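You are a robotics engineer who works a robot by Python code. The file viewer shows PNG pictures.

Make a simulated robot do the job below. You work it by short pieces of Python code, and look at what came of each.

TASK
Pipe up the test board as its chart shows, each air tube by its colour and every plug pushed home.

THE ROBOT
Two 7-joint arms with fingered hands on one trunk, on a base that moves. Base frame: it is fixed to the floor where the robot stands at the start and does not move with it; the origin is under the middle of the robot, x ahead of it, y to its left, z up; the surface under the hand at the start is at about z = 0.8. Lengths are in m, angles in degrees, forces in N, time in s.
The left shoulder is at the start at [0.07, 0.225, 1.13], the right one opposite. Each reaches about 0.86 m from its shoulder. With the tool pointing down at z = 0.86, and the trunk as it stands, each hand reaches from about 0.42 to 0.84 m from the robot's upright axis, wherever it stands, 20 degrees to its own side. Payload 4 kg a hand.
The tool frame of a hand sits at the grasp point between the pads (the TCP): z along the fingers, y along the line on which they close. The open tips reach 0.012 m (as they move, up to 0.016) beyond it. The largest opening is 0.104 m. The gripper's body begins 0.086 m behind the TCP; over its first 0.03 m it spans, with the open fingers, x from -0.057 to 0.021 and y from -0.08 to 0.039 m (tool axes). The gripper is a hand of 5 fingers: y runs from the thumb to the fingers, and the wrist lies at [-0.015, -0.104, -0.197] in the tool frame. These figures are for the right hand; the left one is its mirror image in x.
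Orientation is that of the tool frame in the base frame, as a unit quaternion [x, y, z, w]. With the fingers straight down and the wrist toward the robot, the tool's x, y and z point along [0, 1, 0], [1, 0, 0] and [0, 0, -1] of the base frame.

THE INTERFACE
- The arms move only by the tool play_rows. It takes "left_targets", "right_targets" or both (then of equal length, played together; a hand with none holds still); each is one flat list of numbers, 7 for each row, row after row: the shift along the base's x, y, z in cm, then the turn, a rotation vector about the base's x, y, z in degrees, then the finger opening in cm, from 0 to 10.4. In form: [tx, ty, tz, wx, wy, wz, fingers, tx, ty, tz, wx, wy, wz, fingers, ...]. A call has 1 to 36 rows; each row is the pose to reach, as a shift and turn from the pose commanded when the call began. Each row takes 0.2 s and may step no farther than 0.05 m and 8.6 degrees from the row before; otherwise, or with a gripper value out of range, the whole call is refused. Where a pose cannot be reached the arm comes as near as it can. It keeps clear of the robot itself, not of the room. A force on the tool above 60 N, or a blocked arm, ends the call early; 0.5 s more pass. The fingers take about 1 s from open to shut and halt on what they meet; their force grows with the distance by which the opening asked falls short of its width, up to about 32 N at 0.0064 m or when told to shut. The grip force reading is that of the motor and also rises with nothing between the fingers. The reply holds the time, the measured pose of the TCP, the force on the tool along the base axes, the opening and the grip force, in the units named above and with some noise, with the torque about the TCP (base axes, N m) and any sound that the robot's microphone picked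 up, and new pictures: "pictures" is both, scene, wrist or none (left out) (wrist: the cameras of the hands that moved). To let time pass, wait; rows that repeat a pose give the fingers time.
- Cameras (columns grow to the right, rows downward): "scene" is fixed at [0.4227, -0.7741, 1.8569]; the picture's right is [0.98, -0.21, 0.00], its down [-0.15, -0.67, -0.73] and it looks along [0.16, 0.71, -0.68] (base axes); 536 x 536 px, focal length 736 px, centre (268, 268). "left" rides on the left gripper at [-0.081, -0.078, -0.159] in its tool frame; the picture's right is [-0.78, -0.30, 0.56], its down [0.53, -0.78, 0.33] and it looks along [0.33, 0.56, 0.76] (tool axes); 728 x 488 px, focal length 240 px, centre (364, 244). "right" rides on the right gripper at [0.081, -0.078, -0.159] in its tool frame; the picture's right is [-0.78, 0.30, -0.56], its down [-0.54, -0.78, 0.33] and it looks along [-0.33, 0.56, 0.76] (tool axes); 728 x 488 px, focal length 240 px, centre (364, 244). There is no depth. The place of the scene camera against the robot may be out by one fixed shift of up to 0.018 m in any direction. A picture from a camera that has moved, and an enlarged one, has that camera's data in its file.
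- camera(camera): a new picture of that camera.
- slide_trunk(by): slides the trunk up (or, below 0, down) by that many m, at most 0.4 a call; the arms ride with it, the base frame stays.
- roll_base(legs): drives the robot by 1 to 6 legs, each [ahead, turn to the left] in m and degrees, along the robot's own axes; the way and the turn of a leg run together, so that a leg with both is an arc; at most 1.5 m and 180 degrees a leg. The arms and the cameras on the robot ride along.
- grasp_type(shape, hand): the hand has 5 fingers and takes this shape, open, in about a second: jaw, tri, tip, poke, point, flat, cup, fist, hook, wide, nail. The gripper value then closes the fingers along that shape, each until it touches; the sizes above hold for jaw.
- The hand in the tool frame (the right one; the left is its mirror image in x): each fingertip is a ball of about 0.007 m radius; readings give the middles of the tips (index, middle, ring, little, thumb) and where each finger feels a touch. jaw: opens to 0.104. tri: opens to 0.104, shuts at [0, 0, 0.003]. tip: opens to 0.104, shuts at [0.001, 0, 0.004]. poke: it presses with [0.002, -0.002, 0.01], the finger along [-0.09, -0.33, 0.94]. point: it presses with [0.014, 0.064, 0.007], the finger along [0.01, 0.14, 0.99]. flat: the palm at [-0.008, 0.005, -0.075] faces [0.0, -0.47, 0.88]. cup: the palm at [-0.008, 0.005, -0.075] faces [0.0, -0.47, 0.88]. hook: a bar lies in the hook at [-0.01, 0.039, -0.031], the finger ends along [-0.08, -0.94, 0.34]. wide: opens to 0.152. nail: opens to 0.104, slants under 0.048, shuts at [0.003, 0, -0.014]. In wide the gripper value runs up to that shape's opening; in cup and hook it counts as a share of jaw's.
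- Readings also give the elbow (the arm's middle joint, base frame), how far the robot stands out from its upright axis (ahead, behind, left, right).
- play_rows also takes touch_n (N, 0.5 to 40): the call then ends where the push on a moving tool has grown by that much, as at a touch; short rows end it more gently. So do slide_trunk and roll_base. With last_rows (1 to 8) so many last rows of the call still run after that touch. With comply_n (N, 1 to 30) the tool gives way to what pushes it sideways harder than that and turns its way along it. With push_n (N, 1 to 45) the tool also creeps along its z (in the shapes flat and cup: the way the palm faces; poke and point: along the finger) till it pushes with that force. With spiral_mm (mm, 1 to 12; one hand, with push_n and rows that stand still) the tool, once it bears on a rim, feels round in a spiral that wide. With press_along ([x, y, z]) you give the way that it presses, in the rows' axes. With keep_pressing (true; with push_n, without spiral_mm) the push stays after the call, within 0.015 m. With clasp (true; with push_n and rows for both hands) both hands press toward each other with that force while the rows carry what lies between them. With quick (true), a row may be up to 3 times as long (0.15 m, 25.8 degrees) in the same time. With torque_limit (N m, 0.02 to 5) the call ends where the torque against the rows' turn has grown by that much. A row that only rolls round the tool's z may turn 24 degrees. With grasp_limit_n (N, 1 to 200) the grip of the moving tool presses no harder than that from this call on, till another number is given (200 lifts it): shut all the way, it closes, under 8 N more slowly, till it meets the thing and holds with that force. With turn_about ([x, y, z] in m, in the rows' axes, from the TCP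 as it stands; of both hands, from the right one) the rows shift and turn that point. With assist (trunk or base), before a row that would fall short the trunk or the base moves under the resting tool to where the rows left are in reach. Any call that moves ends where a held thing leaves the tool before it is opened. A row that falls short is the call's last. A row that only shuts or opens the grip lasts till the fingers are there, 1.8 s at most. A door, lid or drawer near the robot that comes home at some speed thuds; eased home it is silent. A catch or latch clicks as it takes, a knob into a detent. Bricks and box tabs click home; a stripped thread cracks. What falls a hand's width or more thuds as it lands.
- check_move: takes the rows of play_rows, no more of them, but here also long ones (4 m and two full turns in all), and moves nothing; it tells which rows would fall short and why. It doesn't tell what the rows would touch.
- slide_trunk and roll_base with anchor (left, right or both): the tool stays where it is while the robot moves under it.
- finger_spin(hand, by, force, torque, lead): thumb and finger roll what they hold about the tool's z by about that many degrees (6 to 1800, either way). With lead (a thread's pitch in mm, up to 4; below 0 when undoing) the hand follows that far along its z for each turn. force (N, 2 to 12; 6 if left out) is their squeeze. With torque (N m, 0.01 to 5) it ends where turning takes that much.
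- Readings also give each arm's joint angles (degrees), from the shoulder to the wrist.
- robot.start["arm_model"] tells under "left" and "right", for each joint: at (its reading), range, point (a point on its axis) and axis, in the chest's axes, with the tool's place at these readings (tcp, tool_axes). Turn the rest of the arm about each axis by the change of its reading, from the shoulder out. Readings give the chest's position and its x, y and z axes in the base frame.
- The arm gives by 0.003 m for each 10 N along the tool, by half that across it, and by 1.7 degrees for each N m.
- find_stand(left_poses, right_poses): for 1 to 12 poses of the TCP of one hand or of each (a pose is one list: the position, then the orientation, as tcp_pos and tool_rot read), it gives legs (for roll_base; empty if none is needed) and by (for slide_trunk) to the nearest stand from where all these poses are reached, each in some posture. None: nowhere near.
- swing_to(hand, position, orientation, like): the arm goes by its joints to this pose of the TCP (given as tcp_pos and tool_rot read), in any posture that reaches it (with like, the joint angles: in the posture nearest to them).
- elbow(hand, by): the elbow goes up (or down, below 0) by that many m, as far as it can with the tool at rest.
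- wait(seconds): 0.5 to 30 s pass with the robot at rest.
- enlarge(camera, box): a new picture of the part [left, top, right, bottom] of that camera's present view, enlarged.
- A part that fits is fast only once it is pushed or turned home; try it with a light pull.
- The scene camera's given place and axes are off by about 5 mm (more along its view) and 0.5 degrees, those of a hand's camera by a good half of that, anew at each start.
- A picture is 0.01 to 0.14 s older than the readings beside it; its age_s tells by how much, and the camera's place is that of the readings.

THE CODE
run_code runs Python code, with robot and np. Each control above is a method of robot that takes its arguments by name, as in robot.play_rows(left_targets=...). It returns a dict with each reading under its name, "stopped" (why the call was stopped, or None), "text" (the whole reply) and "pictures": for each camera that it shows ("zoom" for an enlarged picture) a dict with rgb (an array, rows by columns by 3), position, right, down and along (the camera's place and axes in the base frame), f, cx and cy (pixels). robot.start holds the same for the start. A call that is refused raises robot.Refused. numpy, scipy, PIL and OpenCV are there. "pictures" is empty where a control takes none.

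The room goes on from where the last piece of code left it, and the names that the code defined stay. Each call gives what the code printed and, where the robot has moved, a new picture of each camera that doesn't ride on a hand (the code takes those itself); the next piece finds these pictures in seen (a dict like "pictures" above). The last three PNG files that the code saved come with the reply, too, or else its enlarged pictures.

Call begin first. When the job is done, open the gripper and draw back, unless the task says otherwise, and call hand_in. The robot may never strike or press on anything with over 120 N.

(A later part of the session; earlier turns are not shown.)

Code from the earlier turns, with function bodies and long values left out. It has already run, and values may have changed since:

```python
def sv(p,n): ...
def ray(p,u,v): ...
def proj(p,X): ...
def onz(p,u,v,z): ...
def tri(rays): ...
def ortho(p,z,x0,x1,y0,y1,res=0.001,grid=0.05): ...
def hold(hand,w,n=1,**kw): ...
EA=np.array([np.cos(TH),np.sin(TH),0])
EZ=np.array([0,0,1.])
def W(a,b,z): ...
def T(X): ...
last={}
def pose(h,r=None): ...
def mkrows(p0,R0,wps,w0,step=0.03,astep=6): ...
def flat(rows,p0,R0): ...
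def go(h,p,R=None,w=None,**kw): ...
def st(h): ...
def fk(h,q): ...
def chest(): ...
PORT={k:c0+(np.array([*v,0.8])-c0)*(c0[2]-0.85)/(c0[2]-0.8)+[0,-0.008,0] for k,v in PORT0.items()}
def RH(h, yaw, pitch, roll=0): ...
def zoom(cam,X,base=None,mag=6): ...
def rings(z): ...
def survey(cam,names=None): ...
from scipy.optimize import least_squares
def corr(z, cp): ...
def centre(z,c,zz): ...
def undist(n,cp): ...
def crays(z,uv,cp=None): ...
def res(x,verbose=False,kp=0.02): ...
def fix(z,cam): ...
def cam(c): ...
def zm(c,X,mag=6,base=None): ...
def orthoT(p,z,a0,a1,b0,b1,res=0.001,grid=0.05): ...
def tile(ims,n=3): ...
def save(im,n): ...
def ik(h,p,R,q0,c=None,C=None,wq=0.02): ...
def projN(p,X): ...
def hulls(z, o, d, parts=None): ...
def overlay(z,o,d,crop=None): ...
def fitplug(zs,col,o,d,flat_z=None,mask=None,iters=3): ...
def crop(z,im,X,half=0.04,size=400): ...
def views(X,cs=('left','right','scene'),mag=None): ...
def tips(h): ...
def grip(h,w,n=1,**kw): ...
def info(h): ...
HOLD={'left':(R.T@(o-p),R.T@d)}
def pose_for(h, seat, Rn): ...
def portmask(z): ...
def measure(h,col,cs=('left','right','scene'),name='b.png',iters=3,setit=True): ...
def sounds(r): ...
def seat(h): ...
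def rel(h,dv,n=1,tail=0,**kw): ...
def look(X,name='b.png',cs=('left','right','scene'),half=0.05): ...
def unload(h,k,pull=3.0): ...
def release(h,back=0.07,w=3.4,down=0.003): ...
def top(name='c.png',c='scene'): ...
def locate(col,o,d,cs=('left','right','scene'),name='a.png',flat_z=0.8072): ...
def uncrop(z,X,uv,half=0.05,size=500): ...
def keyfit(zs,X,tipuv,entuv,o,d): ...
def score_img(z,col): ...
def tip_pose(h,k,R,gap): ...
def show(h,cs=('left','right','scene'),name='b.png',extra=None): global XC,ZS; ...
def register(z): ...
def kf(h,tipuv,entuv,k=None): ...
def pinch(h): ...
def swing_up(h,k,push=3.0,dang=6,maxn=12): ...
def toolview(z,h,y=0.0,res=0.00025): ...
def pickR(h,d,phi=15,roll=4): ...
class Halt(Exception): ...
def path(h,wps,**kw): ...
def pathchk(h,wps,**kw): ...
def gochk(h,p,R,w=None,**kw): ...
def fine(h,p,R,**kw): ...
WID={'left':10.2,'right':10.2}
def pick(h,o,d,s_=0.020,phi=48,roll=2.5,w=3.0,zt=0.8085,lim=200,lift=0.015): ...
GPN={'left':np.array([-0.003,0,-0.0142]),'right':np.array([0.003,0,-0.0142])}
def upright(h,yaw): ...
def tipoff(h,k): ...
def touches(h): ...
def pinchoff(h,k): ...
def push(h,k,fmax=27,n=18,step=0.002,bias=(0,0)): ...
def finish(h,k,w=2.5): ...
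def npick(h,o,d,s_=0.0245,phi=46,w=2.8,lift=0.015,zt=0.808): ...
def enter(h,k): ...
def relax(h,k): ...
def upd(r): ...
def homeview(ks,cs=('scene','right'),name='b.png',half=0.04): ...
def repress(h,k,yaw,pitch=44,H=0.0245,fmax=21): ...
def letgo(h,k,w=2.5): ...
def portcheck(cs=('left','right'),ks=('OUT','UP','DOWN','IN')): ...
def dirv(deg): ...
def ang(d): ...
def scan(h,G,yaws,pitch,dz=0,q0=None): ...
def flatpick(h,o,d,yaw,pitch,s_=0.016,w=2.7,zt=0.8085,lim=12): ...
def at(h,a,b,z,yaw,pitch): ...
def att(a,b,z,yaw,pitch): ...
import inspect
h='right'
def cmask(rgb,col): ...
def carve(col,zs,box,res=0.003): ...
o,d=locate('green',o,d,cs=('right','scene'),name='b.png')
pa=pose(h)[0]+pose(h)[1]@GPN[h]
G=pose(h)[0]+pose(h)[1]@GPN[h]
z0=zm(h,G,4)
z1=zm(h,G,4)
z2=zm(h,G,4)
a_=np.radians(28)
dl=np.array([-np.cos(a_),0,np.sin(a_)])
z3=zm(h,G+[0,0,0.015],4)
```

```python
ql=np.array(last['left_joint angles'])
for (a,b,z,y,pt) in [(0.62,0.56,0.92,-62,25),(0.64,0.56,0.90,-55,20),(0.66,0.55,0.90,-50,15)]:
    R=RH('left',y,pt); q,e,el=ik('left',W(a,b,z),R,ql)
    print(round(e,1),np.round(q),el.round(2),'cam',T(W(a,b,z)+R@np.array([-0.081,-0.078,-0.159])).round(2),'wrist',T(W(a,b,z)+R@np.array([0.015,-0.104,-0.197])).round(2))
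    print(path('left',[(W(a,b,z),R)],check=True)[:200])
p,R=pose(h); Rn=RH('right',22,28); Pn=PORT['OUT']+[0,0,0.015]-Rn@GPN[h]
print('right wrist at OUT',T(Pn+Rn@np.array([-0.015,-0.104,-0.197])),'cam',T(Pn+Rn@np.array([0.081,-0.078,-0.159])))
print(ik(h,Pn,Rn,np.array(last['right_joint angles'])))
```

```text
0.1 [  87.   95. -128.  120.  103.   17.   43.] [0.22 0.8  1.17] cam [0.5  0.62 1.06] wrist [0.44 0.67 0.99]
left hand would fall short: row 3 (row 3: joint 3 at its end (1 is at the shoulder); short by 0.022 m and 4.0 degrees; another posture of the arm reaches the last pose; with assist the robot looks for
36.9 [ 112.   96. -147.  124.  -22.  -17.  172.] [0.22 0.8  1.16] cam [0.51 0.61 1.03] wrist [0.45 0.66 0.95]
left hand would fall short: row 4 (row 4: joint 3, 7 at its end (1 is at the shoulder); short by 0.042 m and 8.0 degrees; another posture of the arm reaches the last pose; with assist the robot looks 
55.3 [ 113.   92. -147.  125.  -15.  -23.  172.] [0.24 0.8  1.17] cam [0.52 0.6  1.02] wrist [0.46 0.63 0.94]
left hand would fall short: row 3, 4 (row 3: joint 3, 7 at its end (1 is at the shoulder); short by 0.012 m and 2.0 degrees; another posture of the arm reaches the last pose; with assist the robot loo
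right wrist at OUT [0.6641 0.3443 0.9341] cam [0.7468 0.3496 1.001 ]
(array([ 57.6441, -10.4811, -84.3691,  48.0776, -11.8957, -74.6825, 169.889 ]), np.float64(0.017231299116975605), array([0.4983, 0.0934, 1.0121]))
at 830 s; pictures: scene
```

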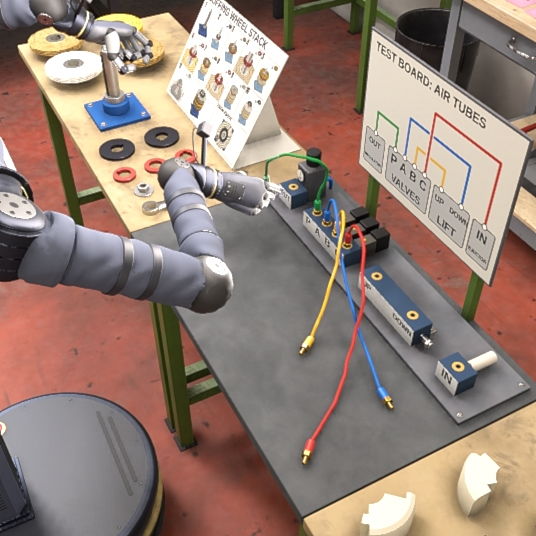

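```python
upd(robot.elbow(hand='left',by=-0.15)); st('left')
tg=(W(0.63,0.56,0.91),RH('left',-55,20))
print(path('left',[tg],check=True)[:300])
pathchk('left',[tg],step=0.025); st('left'); st(h)
show(h)
```

```text
left T [0.6183 0.5586 1.0786] q [165.4, 105.9, -146.7, 134.0, 68.7, -67.6, 79.2] F [-0.6, -0.2, -0.5] w 0.0261 gf 0.1 elbow [0.2291 0.7888 1.0999]
left hand would fall short: row 3 (row 3: joint 3, 7 at its end (1 is at the shoulder); short by 0.034 m and 6.0 degrees; another posture of the arm reaches the last pose; with assist the robot looks for a place from which the rows are in reach)
left fingertips at the last pose, as now bent (base fr
Traceback (most recent call last):
  File "code114", line 4, in <module>
    pathchk('left',[tg],step=0.025); st('left'); st(h)
    ~~~~~~~^^^^^^^^^^^^^^^^^^^^^^^^
  File "code48", line 10, in pathchk
    if not t.startswith('every row'): raise Halt('CHECK:'+t[:500])
                                      ^^^^^^^^^^^^^^^^^^^^^^^^^^^^
Halt: CHECK:left hand would fall short: row 3 (row 3: joint 3, 7 at its end (1 is at the shoulder); short by 0.034 m and 6.0 degrees; another posture of the arm reaches the last pose; with assist the robot looks for a place from which the rows are in reach)
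left fingertips at the last pose, as now bent (base frame): [[0.467, 0.727, 0.917], [0.425, 0.732, 0.919], [0.413, 0.738, 0.906], [0.405, 0.743, 0.897], [0.44, 0.696, 0.918]]
at 832 s; pictures: scene
```

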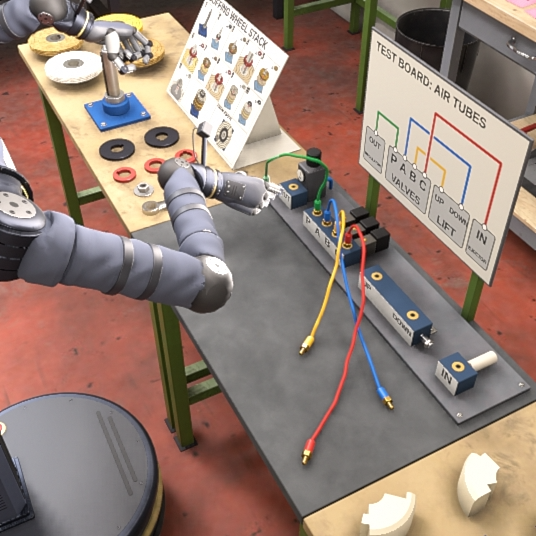

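```python
upd(robot.elbow(hand='left',by=0.075)); st('left')
ql=np.array(last['left_joint angles']); CAML=np.array([-0.081,-0.078,-0.159])
Xt=PORT['OUT']+[0,0,0.02]; res=[]
for (a,b,z) in [(0.62,0.56,0.92),(0.62,0.52,0.90)]:
  for y in (-85,-65):
    for pt in (20,35,50):
      for ro in (0,25,50):
        R=RH('left',y,pt,ro); q,e,el=ik('left',W(a,b,z),R,ql)
        c=W(a,b,z)+R@CAML; D=Xt-c; Dl=R.T@D
        zz=Dl@np.array([0.33,0.56,0.76]); u=364+240*(Dl@np.array([-0.78,-0.30,0.56]))/zz; v=244+240*(Dl@np.array([0.53,-0.78,0.33]))/zz
        if e<1: res.append((round(np.degrees(np.arcsin(-D[2]/np.linalg.norm(D)))),a,b,z,y,pt,ro,int(u),int(v),np.round(q).astype(int).tolist()))
for r_ in sorted(res)[:16]: print(r_)
```

```text
left T [0.6182 0.5584 1.0789] q [115.2, 98.2, -104.7, 134.1, 69.9, -54.6, 84.6] F [-0.6, -0.3, -0.4] w 0.0261 gf 0.0 elbow [0.2095 0.7981 1.1704]
(9, 0.62, 0.52, 0.9, -85, 20, 50, 348, 263, [66, 69, -118, 81, 40, 72, 66])
(9, 0.62, 0.52, 0.9, -65, 20, 50, 401, 267, [62, 76, -118, 97, 61, 62, 43])
(10, 0.62, 0.56, 0.92, -85, 20, 50, 360, 271, [70, 72, -120, 78, 38, 76, 71])
(10, 0.62, 0.56, 0.92, -65, 20, 50, 415, 276, [69, 80, -122, 95, 57, 63, 50])
(13, 0.62, 0.52, 0.9, -85, 35, 50, 350, 235, [80, 75, -125, 91, 30, 55, 68])
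(13, 0.62, 0.52, 0.9, -65, 35, 50, 403, 231, [76, 82, -124, 106, 57, 41, 42])
(14, 0.62, 0.52, 0.9, -85, 20, 25, 375, 225, [74, 76, -124, 94, 44, 52, 81])
(14, 0.62, 0.52, 0.9, -65, 20, 25, 425, 248, [69, 81, -123, 108, 76, 47, 49])
(15, 0.62, 0.56, 0.92, -85, 20, 25, 385, 236, [80, 79, -127, 91, 39, 56, 89])
(15, 0.62, 0.56, 0.92, -85, 35, 50, 364, 239, [85, 78, -128, 87, 25, 60, 75])
(15, 0.62, 0.56, 0.92, -65, 35, 50, 419, 237, [85, 87, -129, 104, 46, 42, 54])
(16, 0.62, 0.56, 0.92, -65, 20, 25, 436, 260, [78, 86, -129, 106, 68, 46, 60])
(17, 0.62, 0.52, 0.9, -85, 50, 50, 346, 206, [98, 78, -135, 99, 14, 38, 78])
(18, 0.62, 0.52, 0.9, -85, 35, 25, 386, 199, [88, 81, -131, 102, 33, 34, 84])
(18, 0.62, 0.52, 0.9, -65, 50, 50, 400, 194, [87, 87, -126, 114, 47, 17, 47])
(19, 0.62, 0.52, 0.9, -85, 20, 0, 415, 198, [86, 81, -132, 104, 42, 31, 102])
at 834 s; pictures: scene
```

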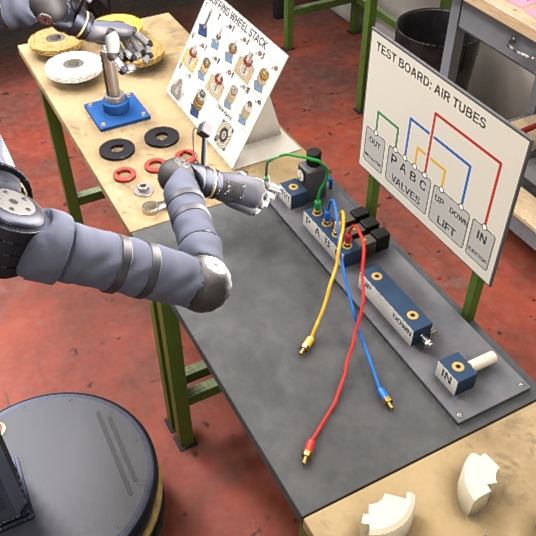

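```python
tg=[(W(0.62,0.54,1.0),RH('left',-65,38,15)),(W(0.62,0.53,0.91),RH('left',-65,24,27))]
pathchk('left',tg,step=0.025); st('left'); st(h)
show(h)
```

```text
off by 0.0022887631461902397 0.34596226294527754
left T [0.6178 0.5294 0.9101] q [94.6, 82.1, -147.8, 110.3, 75.8, 45.0, 47.9] F [-0.3, 0.2, 0.1] w 0.0261 gf 0.2 elbow [0.2906 0.7929 1.1759]
right T [0.7776 0.2658 0.9115] q [56.2, 11.7, -83.3, 93.7, -8.0, -90.8, 158.3] F [0.5, -0.1, -0.5] w 0.0066 gf 14.7 elbow [ 0.4971 -0.0371  1.0097]
model seat [0.7673 0.2609 0.9064] dir [-0.0587 -0.0375 -0.9976]
at 837 s; pictures: scene, b.png
```

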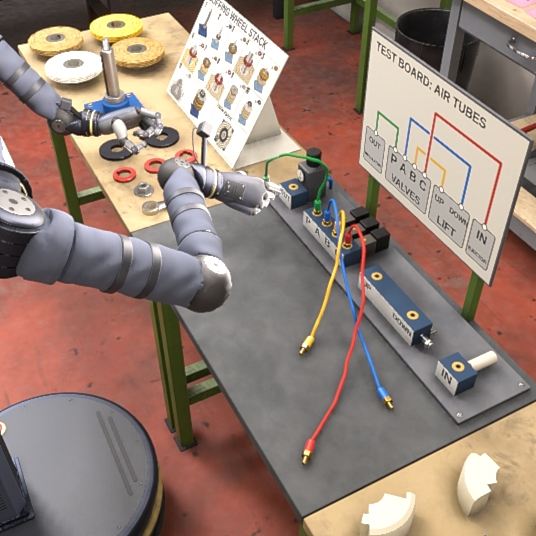

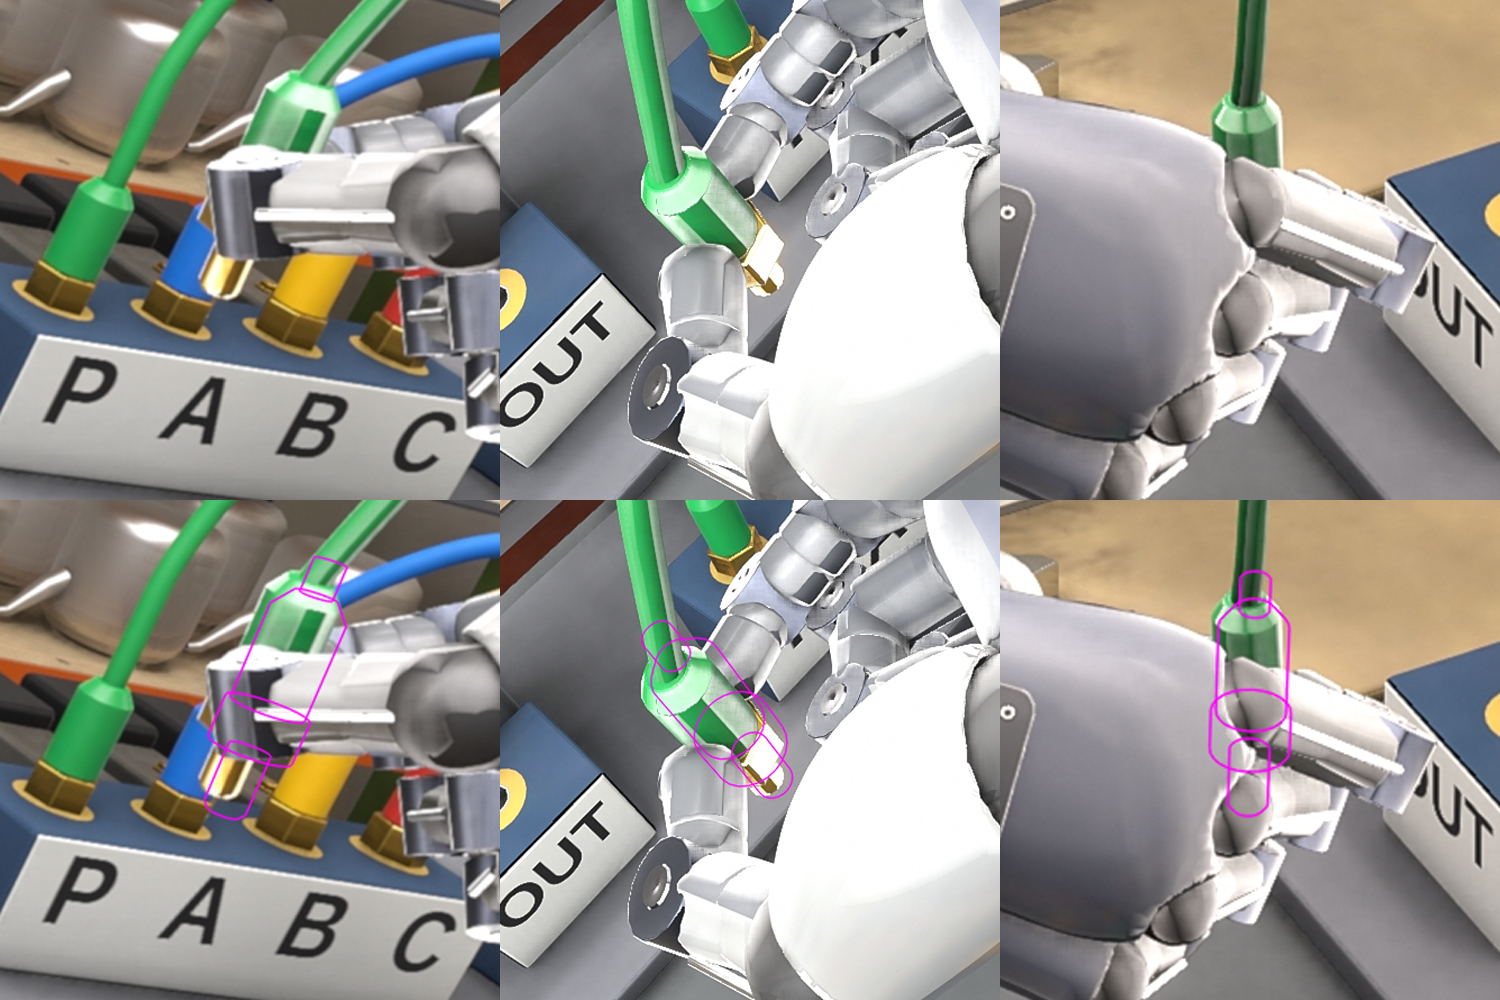

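```python
kf(h,[(218,294),(266,284),None],[(312,78),(170,172),(247,100)])
R=upright(h,25); pp=tip_pose(h,'OUT',R,0.014)
print(T(R[:,2]),T(R[:,1]))
print(path(h,[(pp+[0,0,0.012]-EA*0.02,R),(pp,R)],check=True)[:400])
```

```text
reg [[0.0, 0.0], [0.0, -1.1], [0.1, 0.2]]
rms 0.81 dir [-0.0084 -0.0569 -0.9983] hold (array([-0.0084, -0.0026, -0.0067]), array([-0.8659,  0.0422,  0.4984]))
[ 0.7766  0.3854 -0.4984] [ 0.4222 -0.9055 -0.0422]
every row is in reach
right fingertips at the last pose, as now bent (base frame): [[0.758, 0.514, 0.888], [0.717, 0.493, 0.901], [0.704, 0.485, 0.89], [0.695, 0.48, 0.883], [0.742, 0.532, 0.889]]
at 837 s; pictures: scene
```

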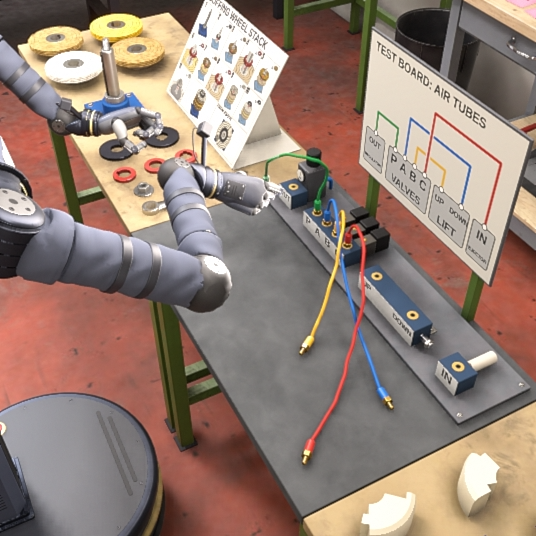

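```python
R=upright(h,22); pp=tip_pose(h,'OUT',R,0.012)
pathchk(h,[(pp+[0,0,0.01]-EA*0.03,R)],step=0.02,astep=4)
r=path(h,[(pp,R)],step=0.005,touch_n=3); print(r['stopped']); 
if not r['stopped']: fine(h,pp,R)
st(h); print(touches(h)); show(h)
```

```text
None
right T [0.8709 0.3127 0.8785] q [57.3, -8.8, -77.8, 52.6, -11.4, -76.1, 164.0] F [-1.0, 0.3, -0.3] w 0.0065 gf 15.1 elbow [0.4981 0.0846 1.0178]
[1, 0, 0, 0, 1]
model seat [0.8602 0.312  0.8745] dir [-0.0024  0.0012 -1.    ]
at 841 s; pictures: scene, b.png
```

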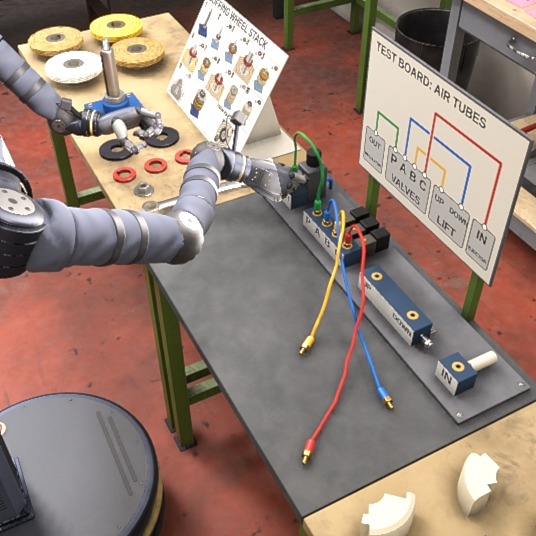

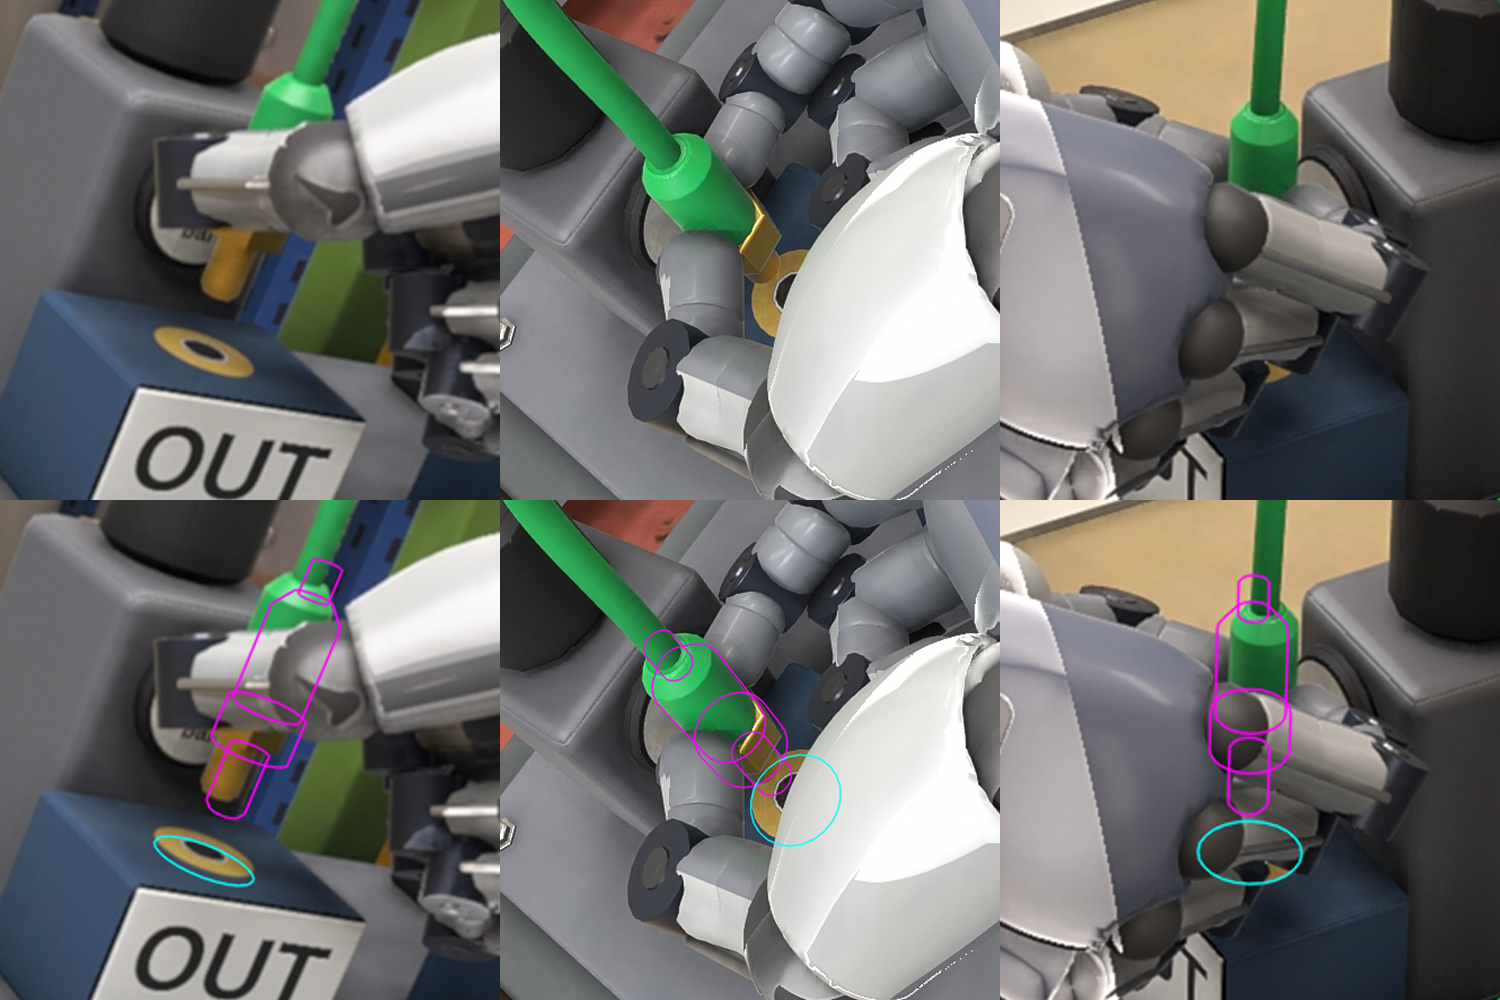

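```python
def kf2(h,tipuv,entuv,shifts,k=None):
    p,R=pose(h); o=p+R@HOLD[h][0]; d=R@HOLD[h][1]
    def f(x):
        dd=x[3:]/np.linalg.norm(x[3:]); out=[(np.linalg.norm(x[3:])-1)*10]
        for z,a,b,s0 in zip(ZS,tipuv,entuv,shifts):
            for uv,s_ in((a,-0.0135),(b,0.034)):
                if uv is None: continue
                c,r_=ray(z,*uncrop(z,XC,(uv[0]-s0[0],uv[1]-s0[1]))); out+=list(np.cross(x[:3]-dd*s_-c,r_)*1000)
        return out
    s=least_squares(f,np.r_[o,d]); o,d=s.x[:3],s.x[3:]/np.linalg.norm(s.x[3:])
    HOLD[h]=(R.T@(o-p),R.T@d); print('rms %.2f'%np.sqrt(np.mean(s.fun**2)),'dir',T(d),'hold',HOLD[h])
    if k: print('tip-port',T(o+d*0.014-PORT[k]))
kf2(h,[(218,296),(262,274),None],[(309,80),(166,160),None],[(0,-9),(1,-5),(0,0)],'OUT')
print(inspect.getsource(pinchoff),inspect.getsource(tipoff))
enter(h,'OUT'); show(h)
```

```text
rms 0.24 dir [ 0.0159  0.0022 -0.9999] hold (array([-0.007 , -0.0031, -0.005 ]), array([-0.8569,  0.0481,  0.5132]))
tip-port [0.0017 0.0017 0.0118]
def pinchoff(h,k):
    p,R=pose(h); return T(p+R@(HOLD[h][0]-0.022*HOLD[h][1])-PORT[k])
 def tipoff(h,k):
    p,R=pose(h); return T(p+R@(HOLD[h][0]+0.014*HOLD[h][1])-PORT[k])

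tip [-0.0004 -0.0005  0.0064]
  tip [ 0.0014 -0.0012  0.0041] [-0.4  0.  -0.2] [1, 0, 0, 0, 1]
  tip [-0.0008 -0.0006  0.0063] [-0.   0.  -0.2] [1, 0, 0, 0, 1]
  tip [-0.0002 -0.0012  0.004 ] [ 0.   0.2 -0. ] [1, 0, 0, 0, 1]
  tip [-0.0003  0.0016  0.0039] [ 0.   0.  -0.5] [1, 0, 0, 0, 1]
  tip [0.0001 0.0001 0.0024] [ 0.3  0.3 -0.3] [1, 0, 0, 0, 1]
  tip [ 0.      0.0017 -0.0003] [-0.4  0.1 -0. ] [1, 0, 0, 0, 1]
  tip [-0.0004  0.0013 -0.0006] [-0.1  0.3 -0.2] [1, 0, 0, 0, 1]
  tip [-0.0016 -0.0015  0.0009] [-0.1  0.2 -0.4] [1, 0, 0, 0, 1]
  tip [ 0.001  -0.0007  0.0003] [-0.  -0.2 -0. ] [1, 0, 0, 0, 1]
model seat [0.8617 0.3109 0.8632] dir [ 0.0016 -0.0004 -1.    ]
at 852 s; pictures: scene, b.png
```

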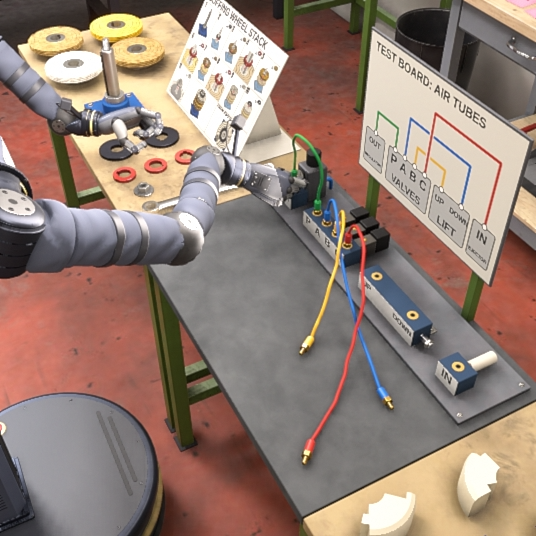

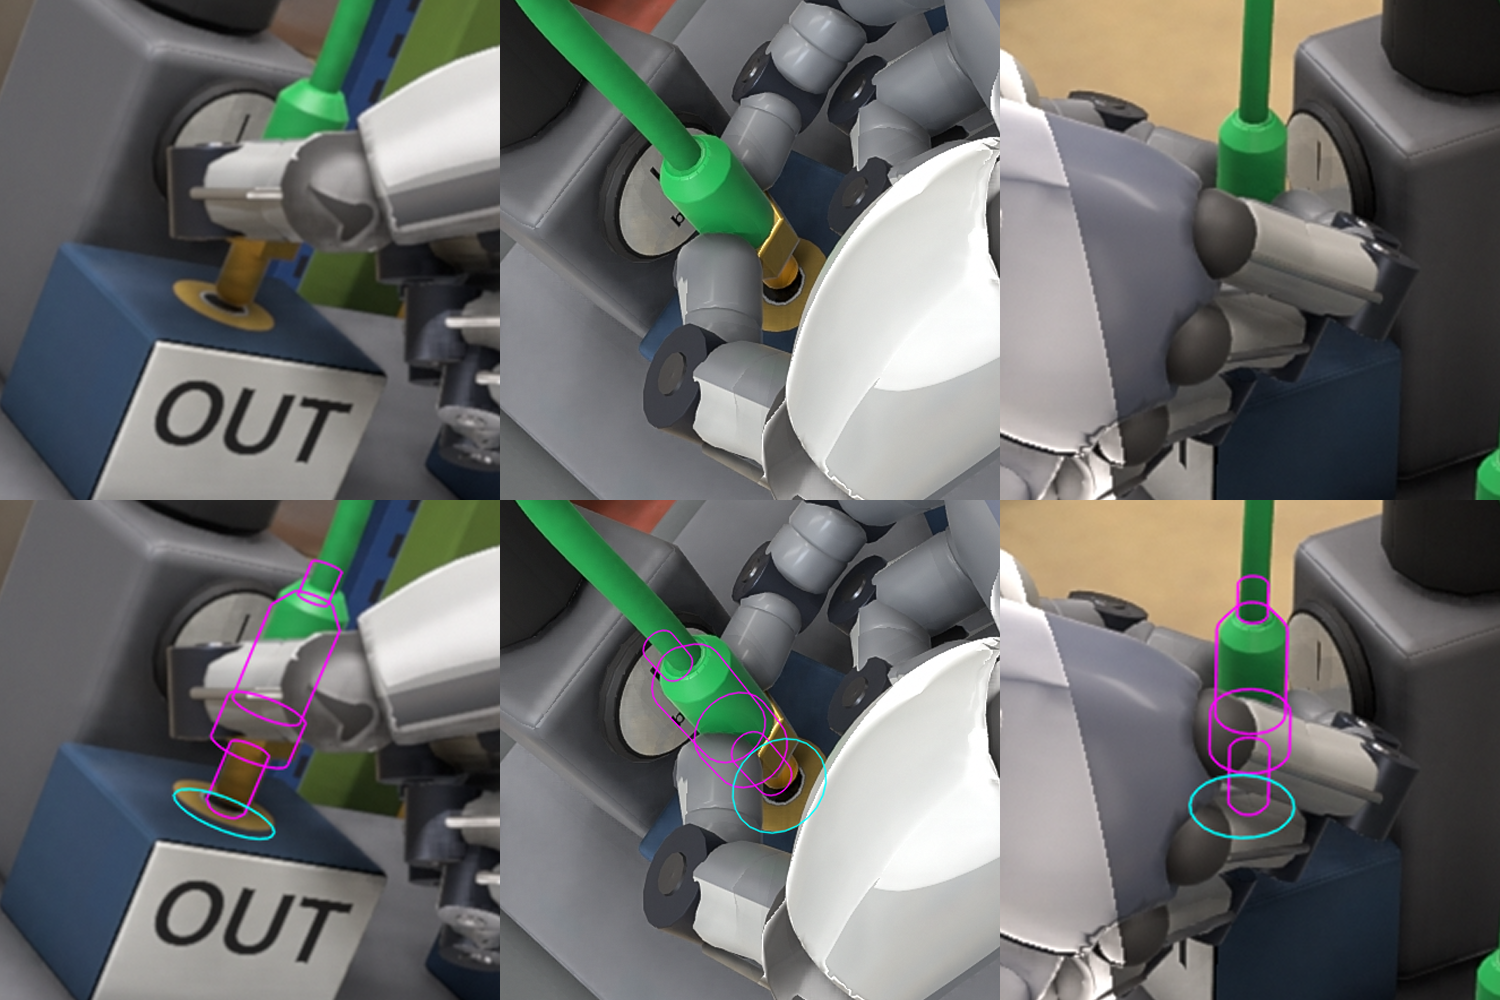

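```python
r=rel(h,W(-0.0003,0.0012,-0.001),2,2); print(tipoff(h,'OUT'),T(r[h+'_mean force']).round(1))
for i in range(4):
    e=tipoff(h,'OUT'); lat=np.clip(-(e[:2]-[0.0005,0.0005])*0.4,-0.0006,0.0006)
    r=rel(h,W(lat[0],lat[1],-0.002),2,2); F=T(r[h+'_mean force']); print(tipoff(h,'OUT'),F.round(1),touches(h))
    if F[2]>3.5: break
show(h)
```

```text
[0.0011 0.0009 0.0009] [ 0.   0.  -0.5]
[ 0.0015  0.0005 -0.0016] [ 0.  -0.  -0.2] [1, 0, 0, 0, 1]
[ 0.0011 -0.0004 -0.0044] [ 1.9 -1.2  2.3] [1, 0, 0, 0, 1]
[ 0.0002  0.0009 -0.0049] [ 2.8 -2.7  4.5] [1, 0, 0, 0, 1]
model seat [0.8607 0.3125 0.8582] dir [ 0.0045 -0.0037 -1.    ]
at 856 s; pictures: scene, b.png
```

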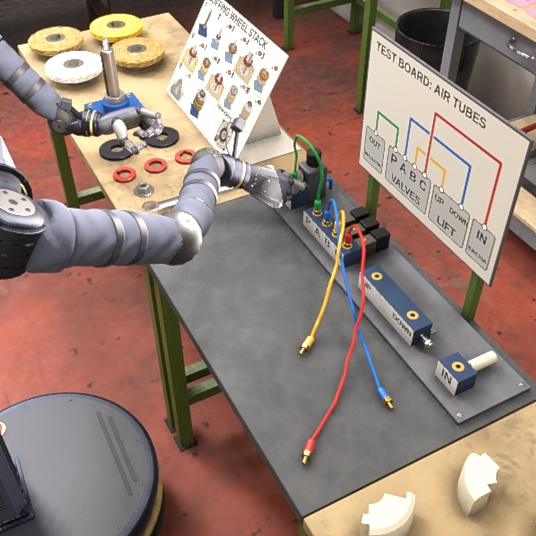

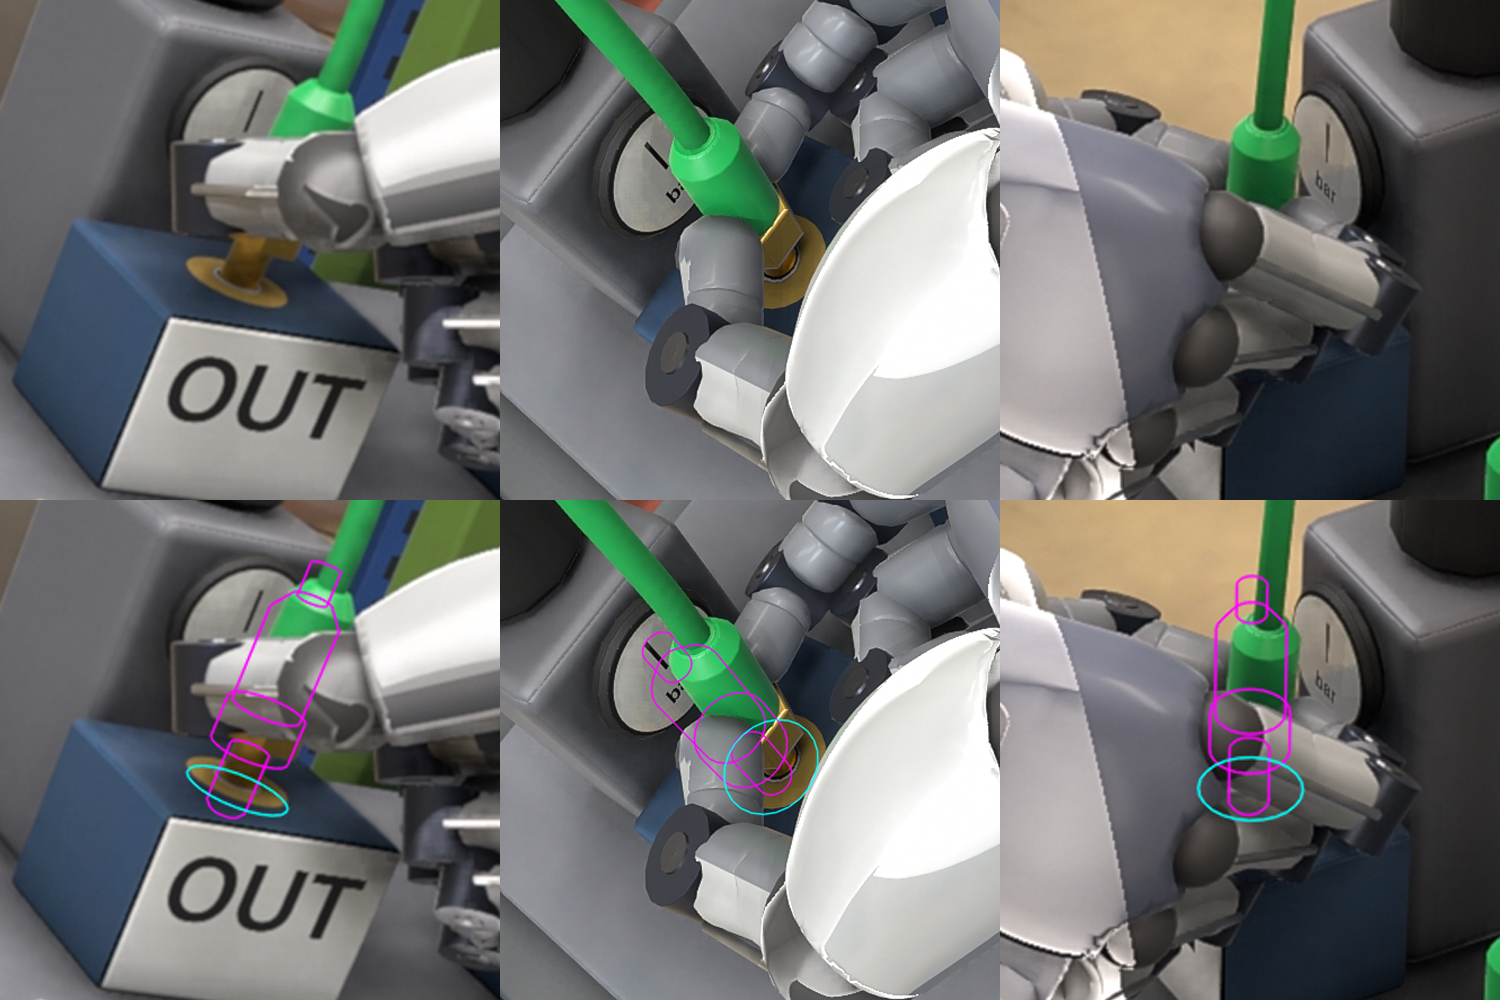

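```python
def tri2(uvs,shifts):
    rs=[ray(z,*uncrop(z,XC,(uv[0]-s[0],uv[1]-s[1]))) for z,uv,s in zip(ZS,uvs,shifts) if uv is not None]
    s=least_squares(lambda x:np.concatenate([np.cross(x-c,r_)*1000 for c,r_ in rs]),XC)
    return s.x,np.sqrt(np.mean(s.fun**2))
X,e=tri2([(331,88),(195,137),None],[(0,-9),(5,-4),(0,0)]); print(T(X-PORT['OUT']),e)
X,e=tri2([(331,88),(195,137),(270,127)],[(0,-9),(5,-4),(0,0)]); print(T(X-PORT['OUT']),e)
info(h); print(tips(h).round(4)-T(PORT['OUT']).round(4)); print(T(last['right_ft_torque']))
```

```text
[ 0.0008 -0.0037  0.043 ] 0.2865001594689462
[ 0.0012 -0.0041  0.0425] 0.30941032050597095
right w 0.0053 gf 31.6 F [4.5, -2.7, 4.9] mean [3.63, -1.66, 4.6] tips [[0.0019, 0.0088, -0.0124], [0.0049, -0.0144, -0.014]] touch ['right_touch: [[0.0024, 0.0046, -0.0101], -, -, -, [0.0036, -0.0097, -0.0122]]']
[[ 0.0029 -0.0112  0.02  ]
 [-0.0428 -0.0192  0.0355]
 [-0.0579 -0.0221  0.0239]
 [-0.0673 -0.0248  0.0163]
 [-0.0054  0.0103  0.0244]]
[-0.065   0.0278  0.05  ]
at 856 s; pictures: none, as the robot has not moved
```

```python
rel(h,W(0.0003,0.002,0),2,2); print(T(last[h+'_mean force']).round(1))
ok=push(h,'OUT',fmax=26,bias=(0.0005,0.003)); print(ok); info(h); show(h)
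```

```text
[ 2.8 -4.7  5.2]
  pinch [0.0014 0.0023 0.0081] F [ 2.  -6.6  8.5] 31.9 [1, 0, 1, 0, 1]
False
right w 0.0054 gf 31.9 F [2.9, -6.3, 9.1] mean [3.66, -5.81, 8.52] tips [[0.0041, 0.0083, -0.0127], [0.0049, -0.0144, -0.014]] touch ['right_touch: [[0.0013, 0.0049, -0.0116], -, [-0.0297, 0.0092, -0.0348], -, [0.0043, -0.01, -0.012]]']
model seat [0.862  0.3136 0.8572] dir [ 0.0021 -0.0076 -1.    ]
at 859 s; pictures: scene, b.png
```

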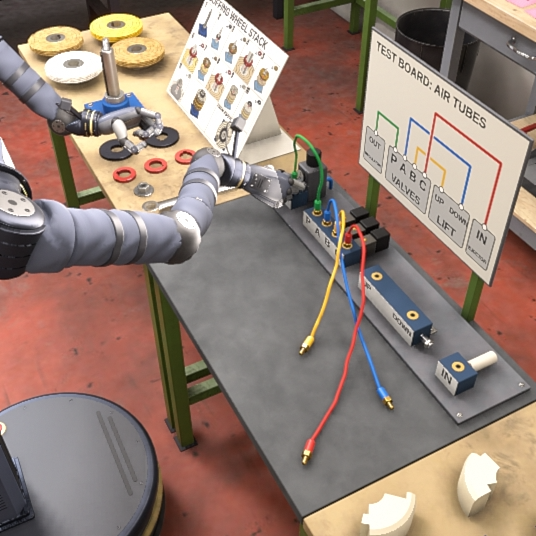

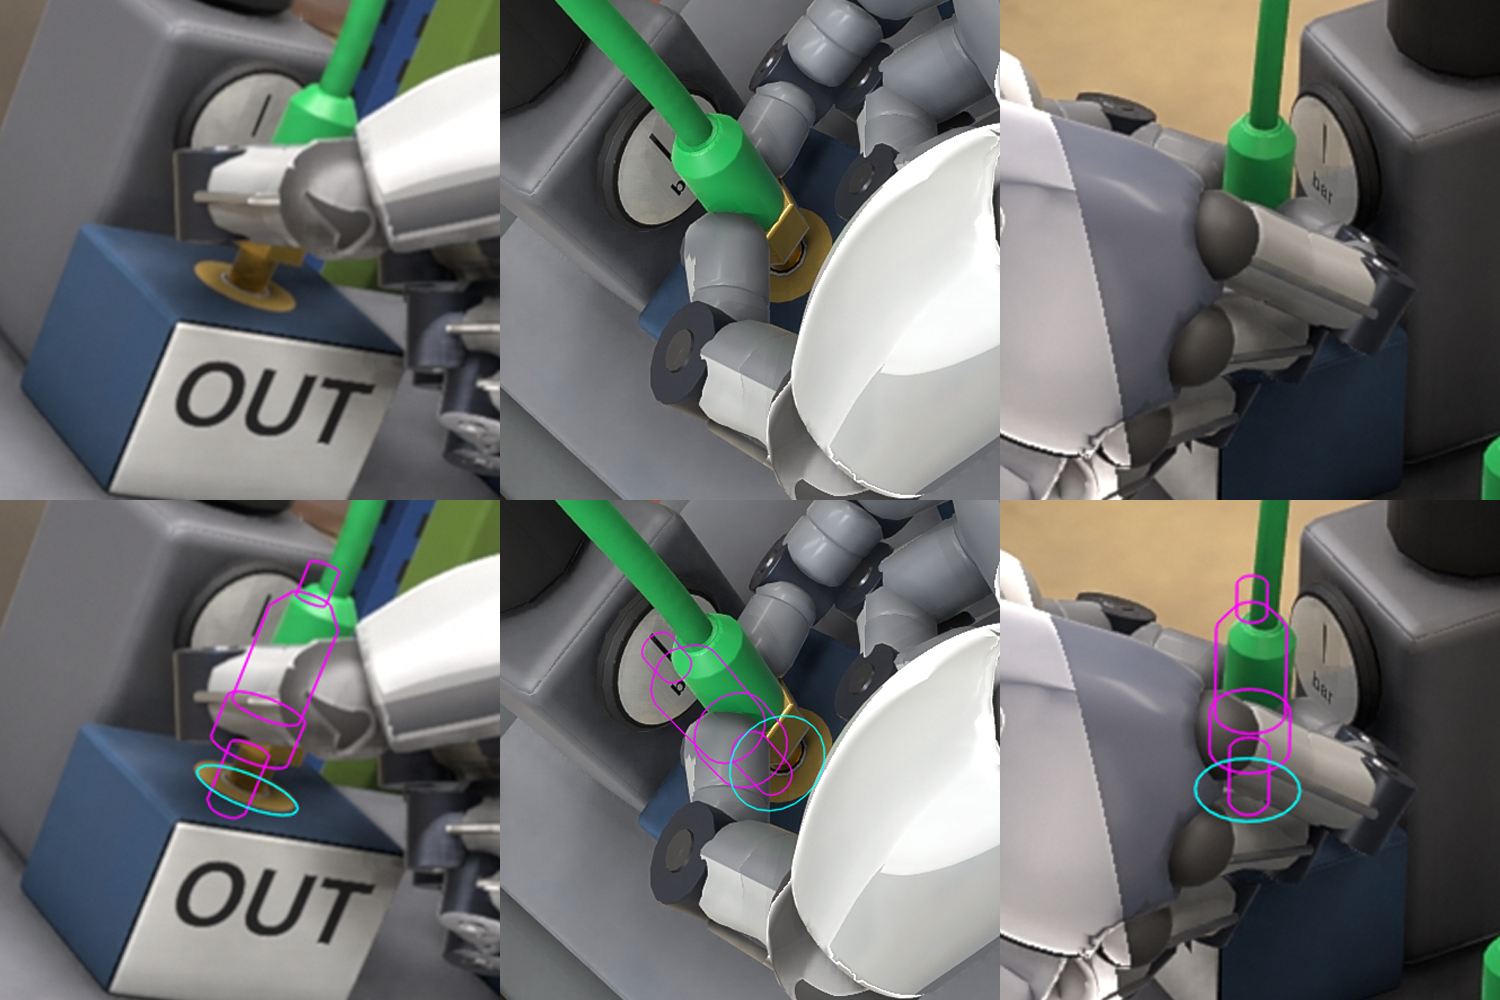

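```python
rel(h,W(0.0005,-0.001,0.002),2,2); print(T(last[h+'_mean force']).round(1),touches(h))
grip(h,0,4,grasp_limit_n=6); info(h)
def pivot(h,axis,deg,n,pt=None,**kw):
    p,R=pose(h); pt=R@GPN[h] if pt is None else pt; rows=[]
    for i in range(1,n+1): rows+=[0,0,0]+list(np.array(axis)*deg*i/n)+[WID[h]]
    rows+=rows[-7:]*2
    r=upd(robot.play_rows(**{h+'_targets':[float(x) for x in rows]},turn_about=[float(x) for x in pt],**kw))
    if r['stopped']: print('stop',r['stopped'])
    return r
ax=-pose(h)[1][:,1]; ax[2]=0; ax/=np.linalg.norm(ax)
for i in range(3):
    r=pivot(h,ax,4,2); p,R=pose(h)
    print('pitch',np.degrees(np.arcsin(-R[2,2])).round(1),'pinch',T(p+R@GPN[h]-PORT['OUT']),T(r[h+'_mean force']).round(1),touches(h),r[h+'_gripper_force'])
look(PORT['OUT']+[0,0,0.015]); st(h)
```

```text
[ 0.8 -4.6  5.3] [1, 0, 1, 0, 1]
right w 0.0073 gf 7.2 F [0.6, -2.0, 4.3] mean [0.82, -3.01, 5.24] tips [[0.0039, 0.01, -0.013], [0.0011, -0.0148, -0.0143]] touch ['right_touch: [[0.0028, 0.0067, -0.0124], -, [-0.0296, 0.0196, -0.0291], -, [0.0017, -0.01, -0.0129]]']
pitch 34.7 pinch [ 0.0002 -0.0014  0.0209] [ 0.8 -0.5  3.2] [1, 0, 0, 0, 1] 5.7
pitch 38.8 pinch [ 0.0001 -0.0022  0.0227] [ 1.5 -1.7  2.3] [1, 0, 0, 0, 1] 6.3
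pitch 42.7 pinch [-0.0002 -0.0027  0.021 ] [ 2.8 -1.9  2.8] [1, 0, 0, 0, 1] 6.6
right T [0.868  0.3123 0.8583] q [61.3, -11.8, -79.2, 46.6, 2.3, -77.7, 153.9] F [3.8, -1.5, 2.5] w 0.0087 gf 6.6 elbow [0.5082 0.0992 1.0366]
at 864 s; pictures: scene, b.png
```

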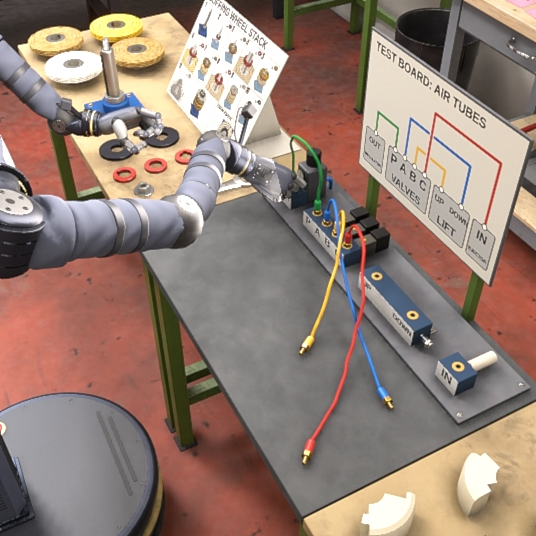

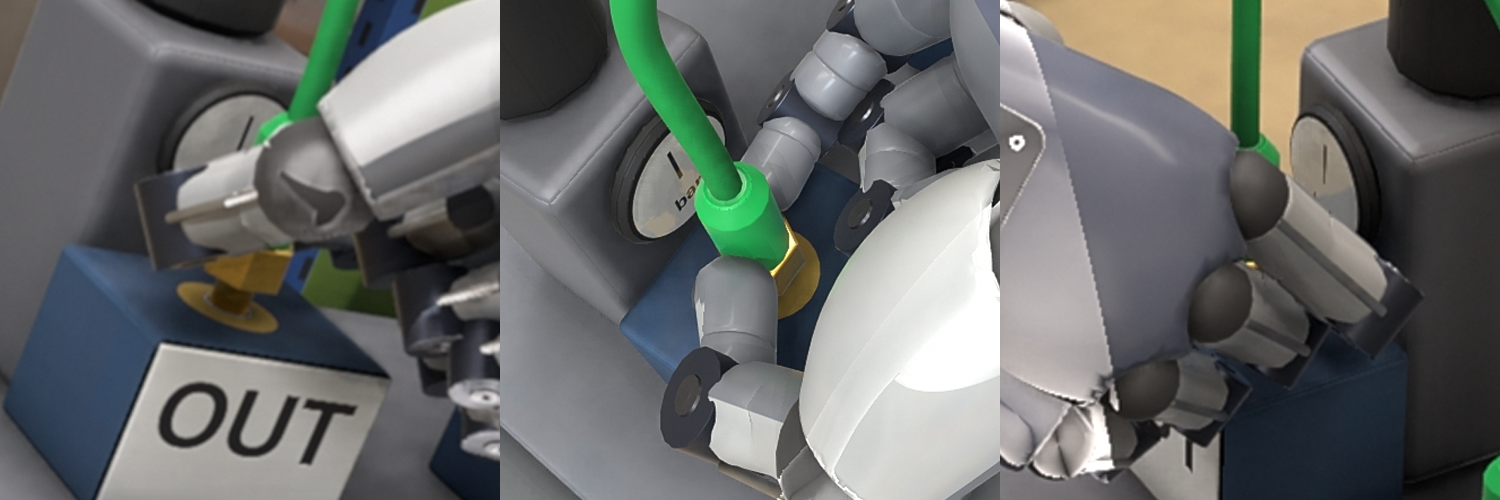

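```python
grip(h,0,3,grasp_limit_n=200); info(h)
p,R=pose(h); HOLD[h]=(R.T@(PORT['OUT']+[0,0,0.006]-p),R.T@(-EZ))
ok=push(h,'OUT',fmax=26,bias=(0.0005,0.0005)); print(ok); info(h); look(PORT['OUT']+[0,0,0.015])
```

```text
right w 0.0066 gf 32.0 F [3.2, -1.5, 2.7] mean [3.08, -1.76, 2.71] tips [[0.0039, 0.0096, -0.0134], [0.0043, -0.0149, -0.0142]] touch ['right_touch: [[-0.0001, 0.0048, -0.0085], -, -, -, [0.0024, -0.0092, -0.0095]]']
  pinch [0.0003 0.     0.0054] F [ 1.  -3.9  4.1] 32.4 [1, 0, 0, 0, 1]
  pinch [ 0.0004 -0.0006  0.0056] F [ 0.1 -3.2  6. ] 31.9 [1, 0, 0, 0, 1]
  pinch [0.001  0.0012 0.0034] F [-0.6 -5.5  9.2] 31.6 [1, 0, 0, 0, 1]
  pinch [ 0.001  -0.0006  0.0037] F [ 0.7 -4.5 11.4] 31.7 [1, 0, 0, 0, 1]
  pinch [ 0.001  -0.0005  0.0032] F [ 0.8 -5.3 14. ] 31.8 [1, 0, 0, 0, 1]
  pinch [-0.0003 -0.0005  0.0032] F [ 2.5 -5.8 15.2] 32.1 [1, 0, 0, 0, 1]
  pinch [0.0008 0.0003 0.0009] F [-0.2 -7.1 14.5] 31.9 [1, 0, 0, 0, 1]
  [t=872] ['heard: snap']
  SOUND ['heard: snap']
  pinch [ 0.0011  0.0011 -0.0026] F [ 1.4 -6.7 15. ] 32.0 [1, 0, 0, 0, 1]
True
right w 0.007 gf 32.0 F [3.3, -6.9, 15.5] mean [3.12, -6.12, 14.96] tips [[0.0042, 0.0098, -0.0127], [0.0038, -0.0151, -0.0141]] touch ['right_touch: [[-0.0001, 0.0063, -0.0083], -, -, -, [0.0019, -0.0105, -0.01]]']
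at 872 s; pictures: scene, b.png
```

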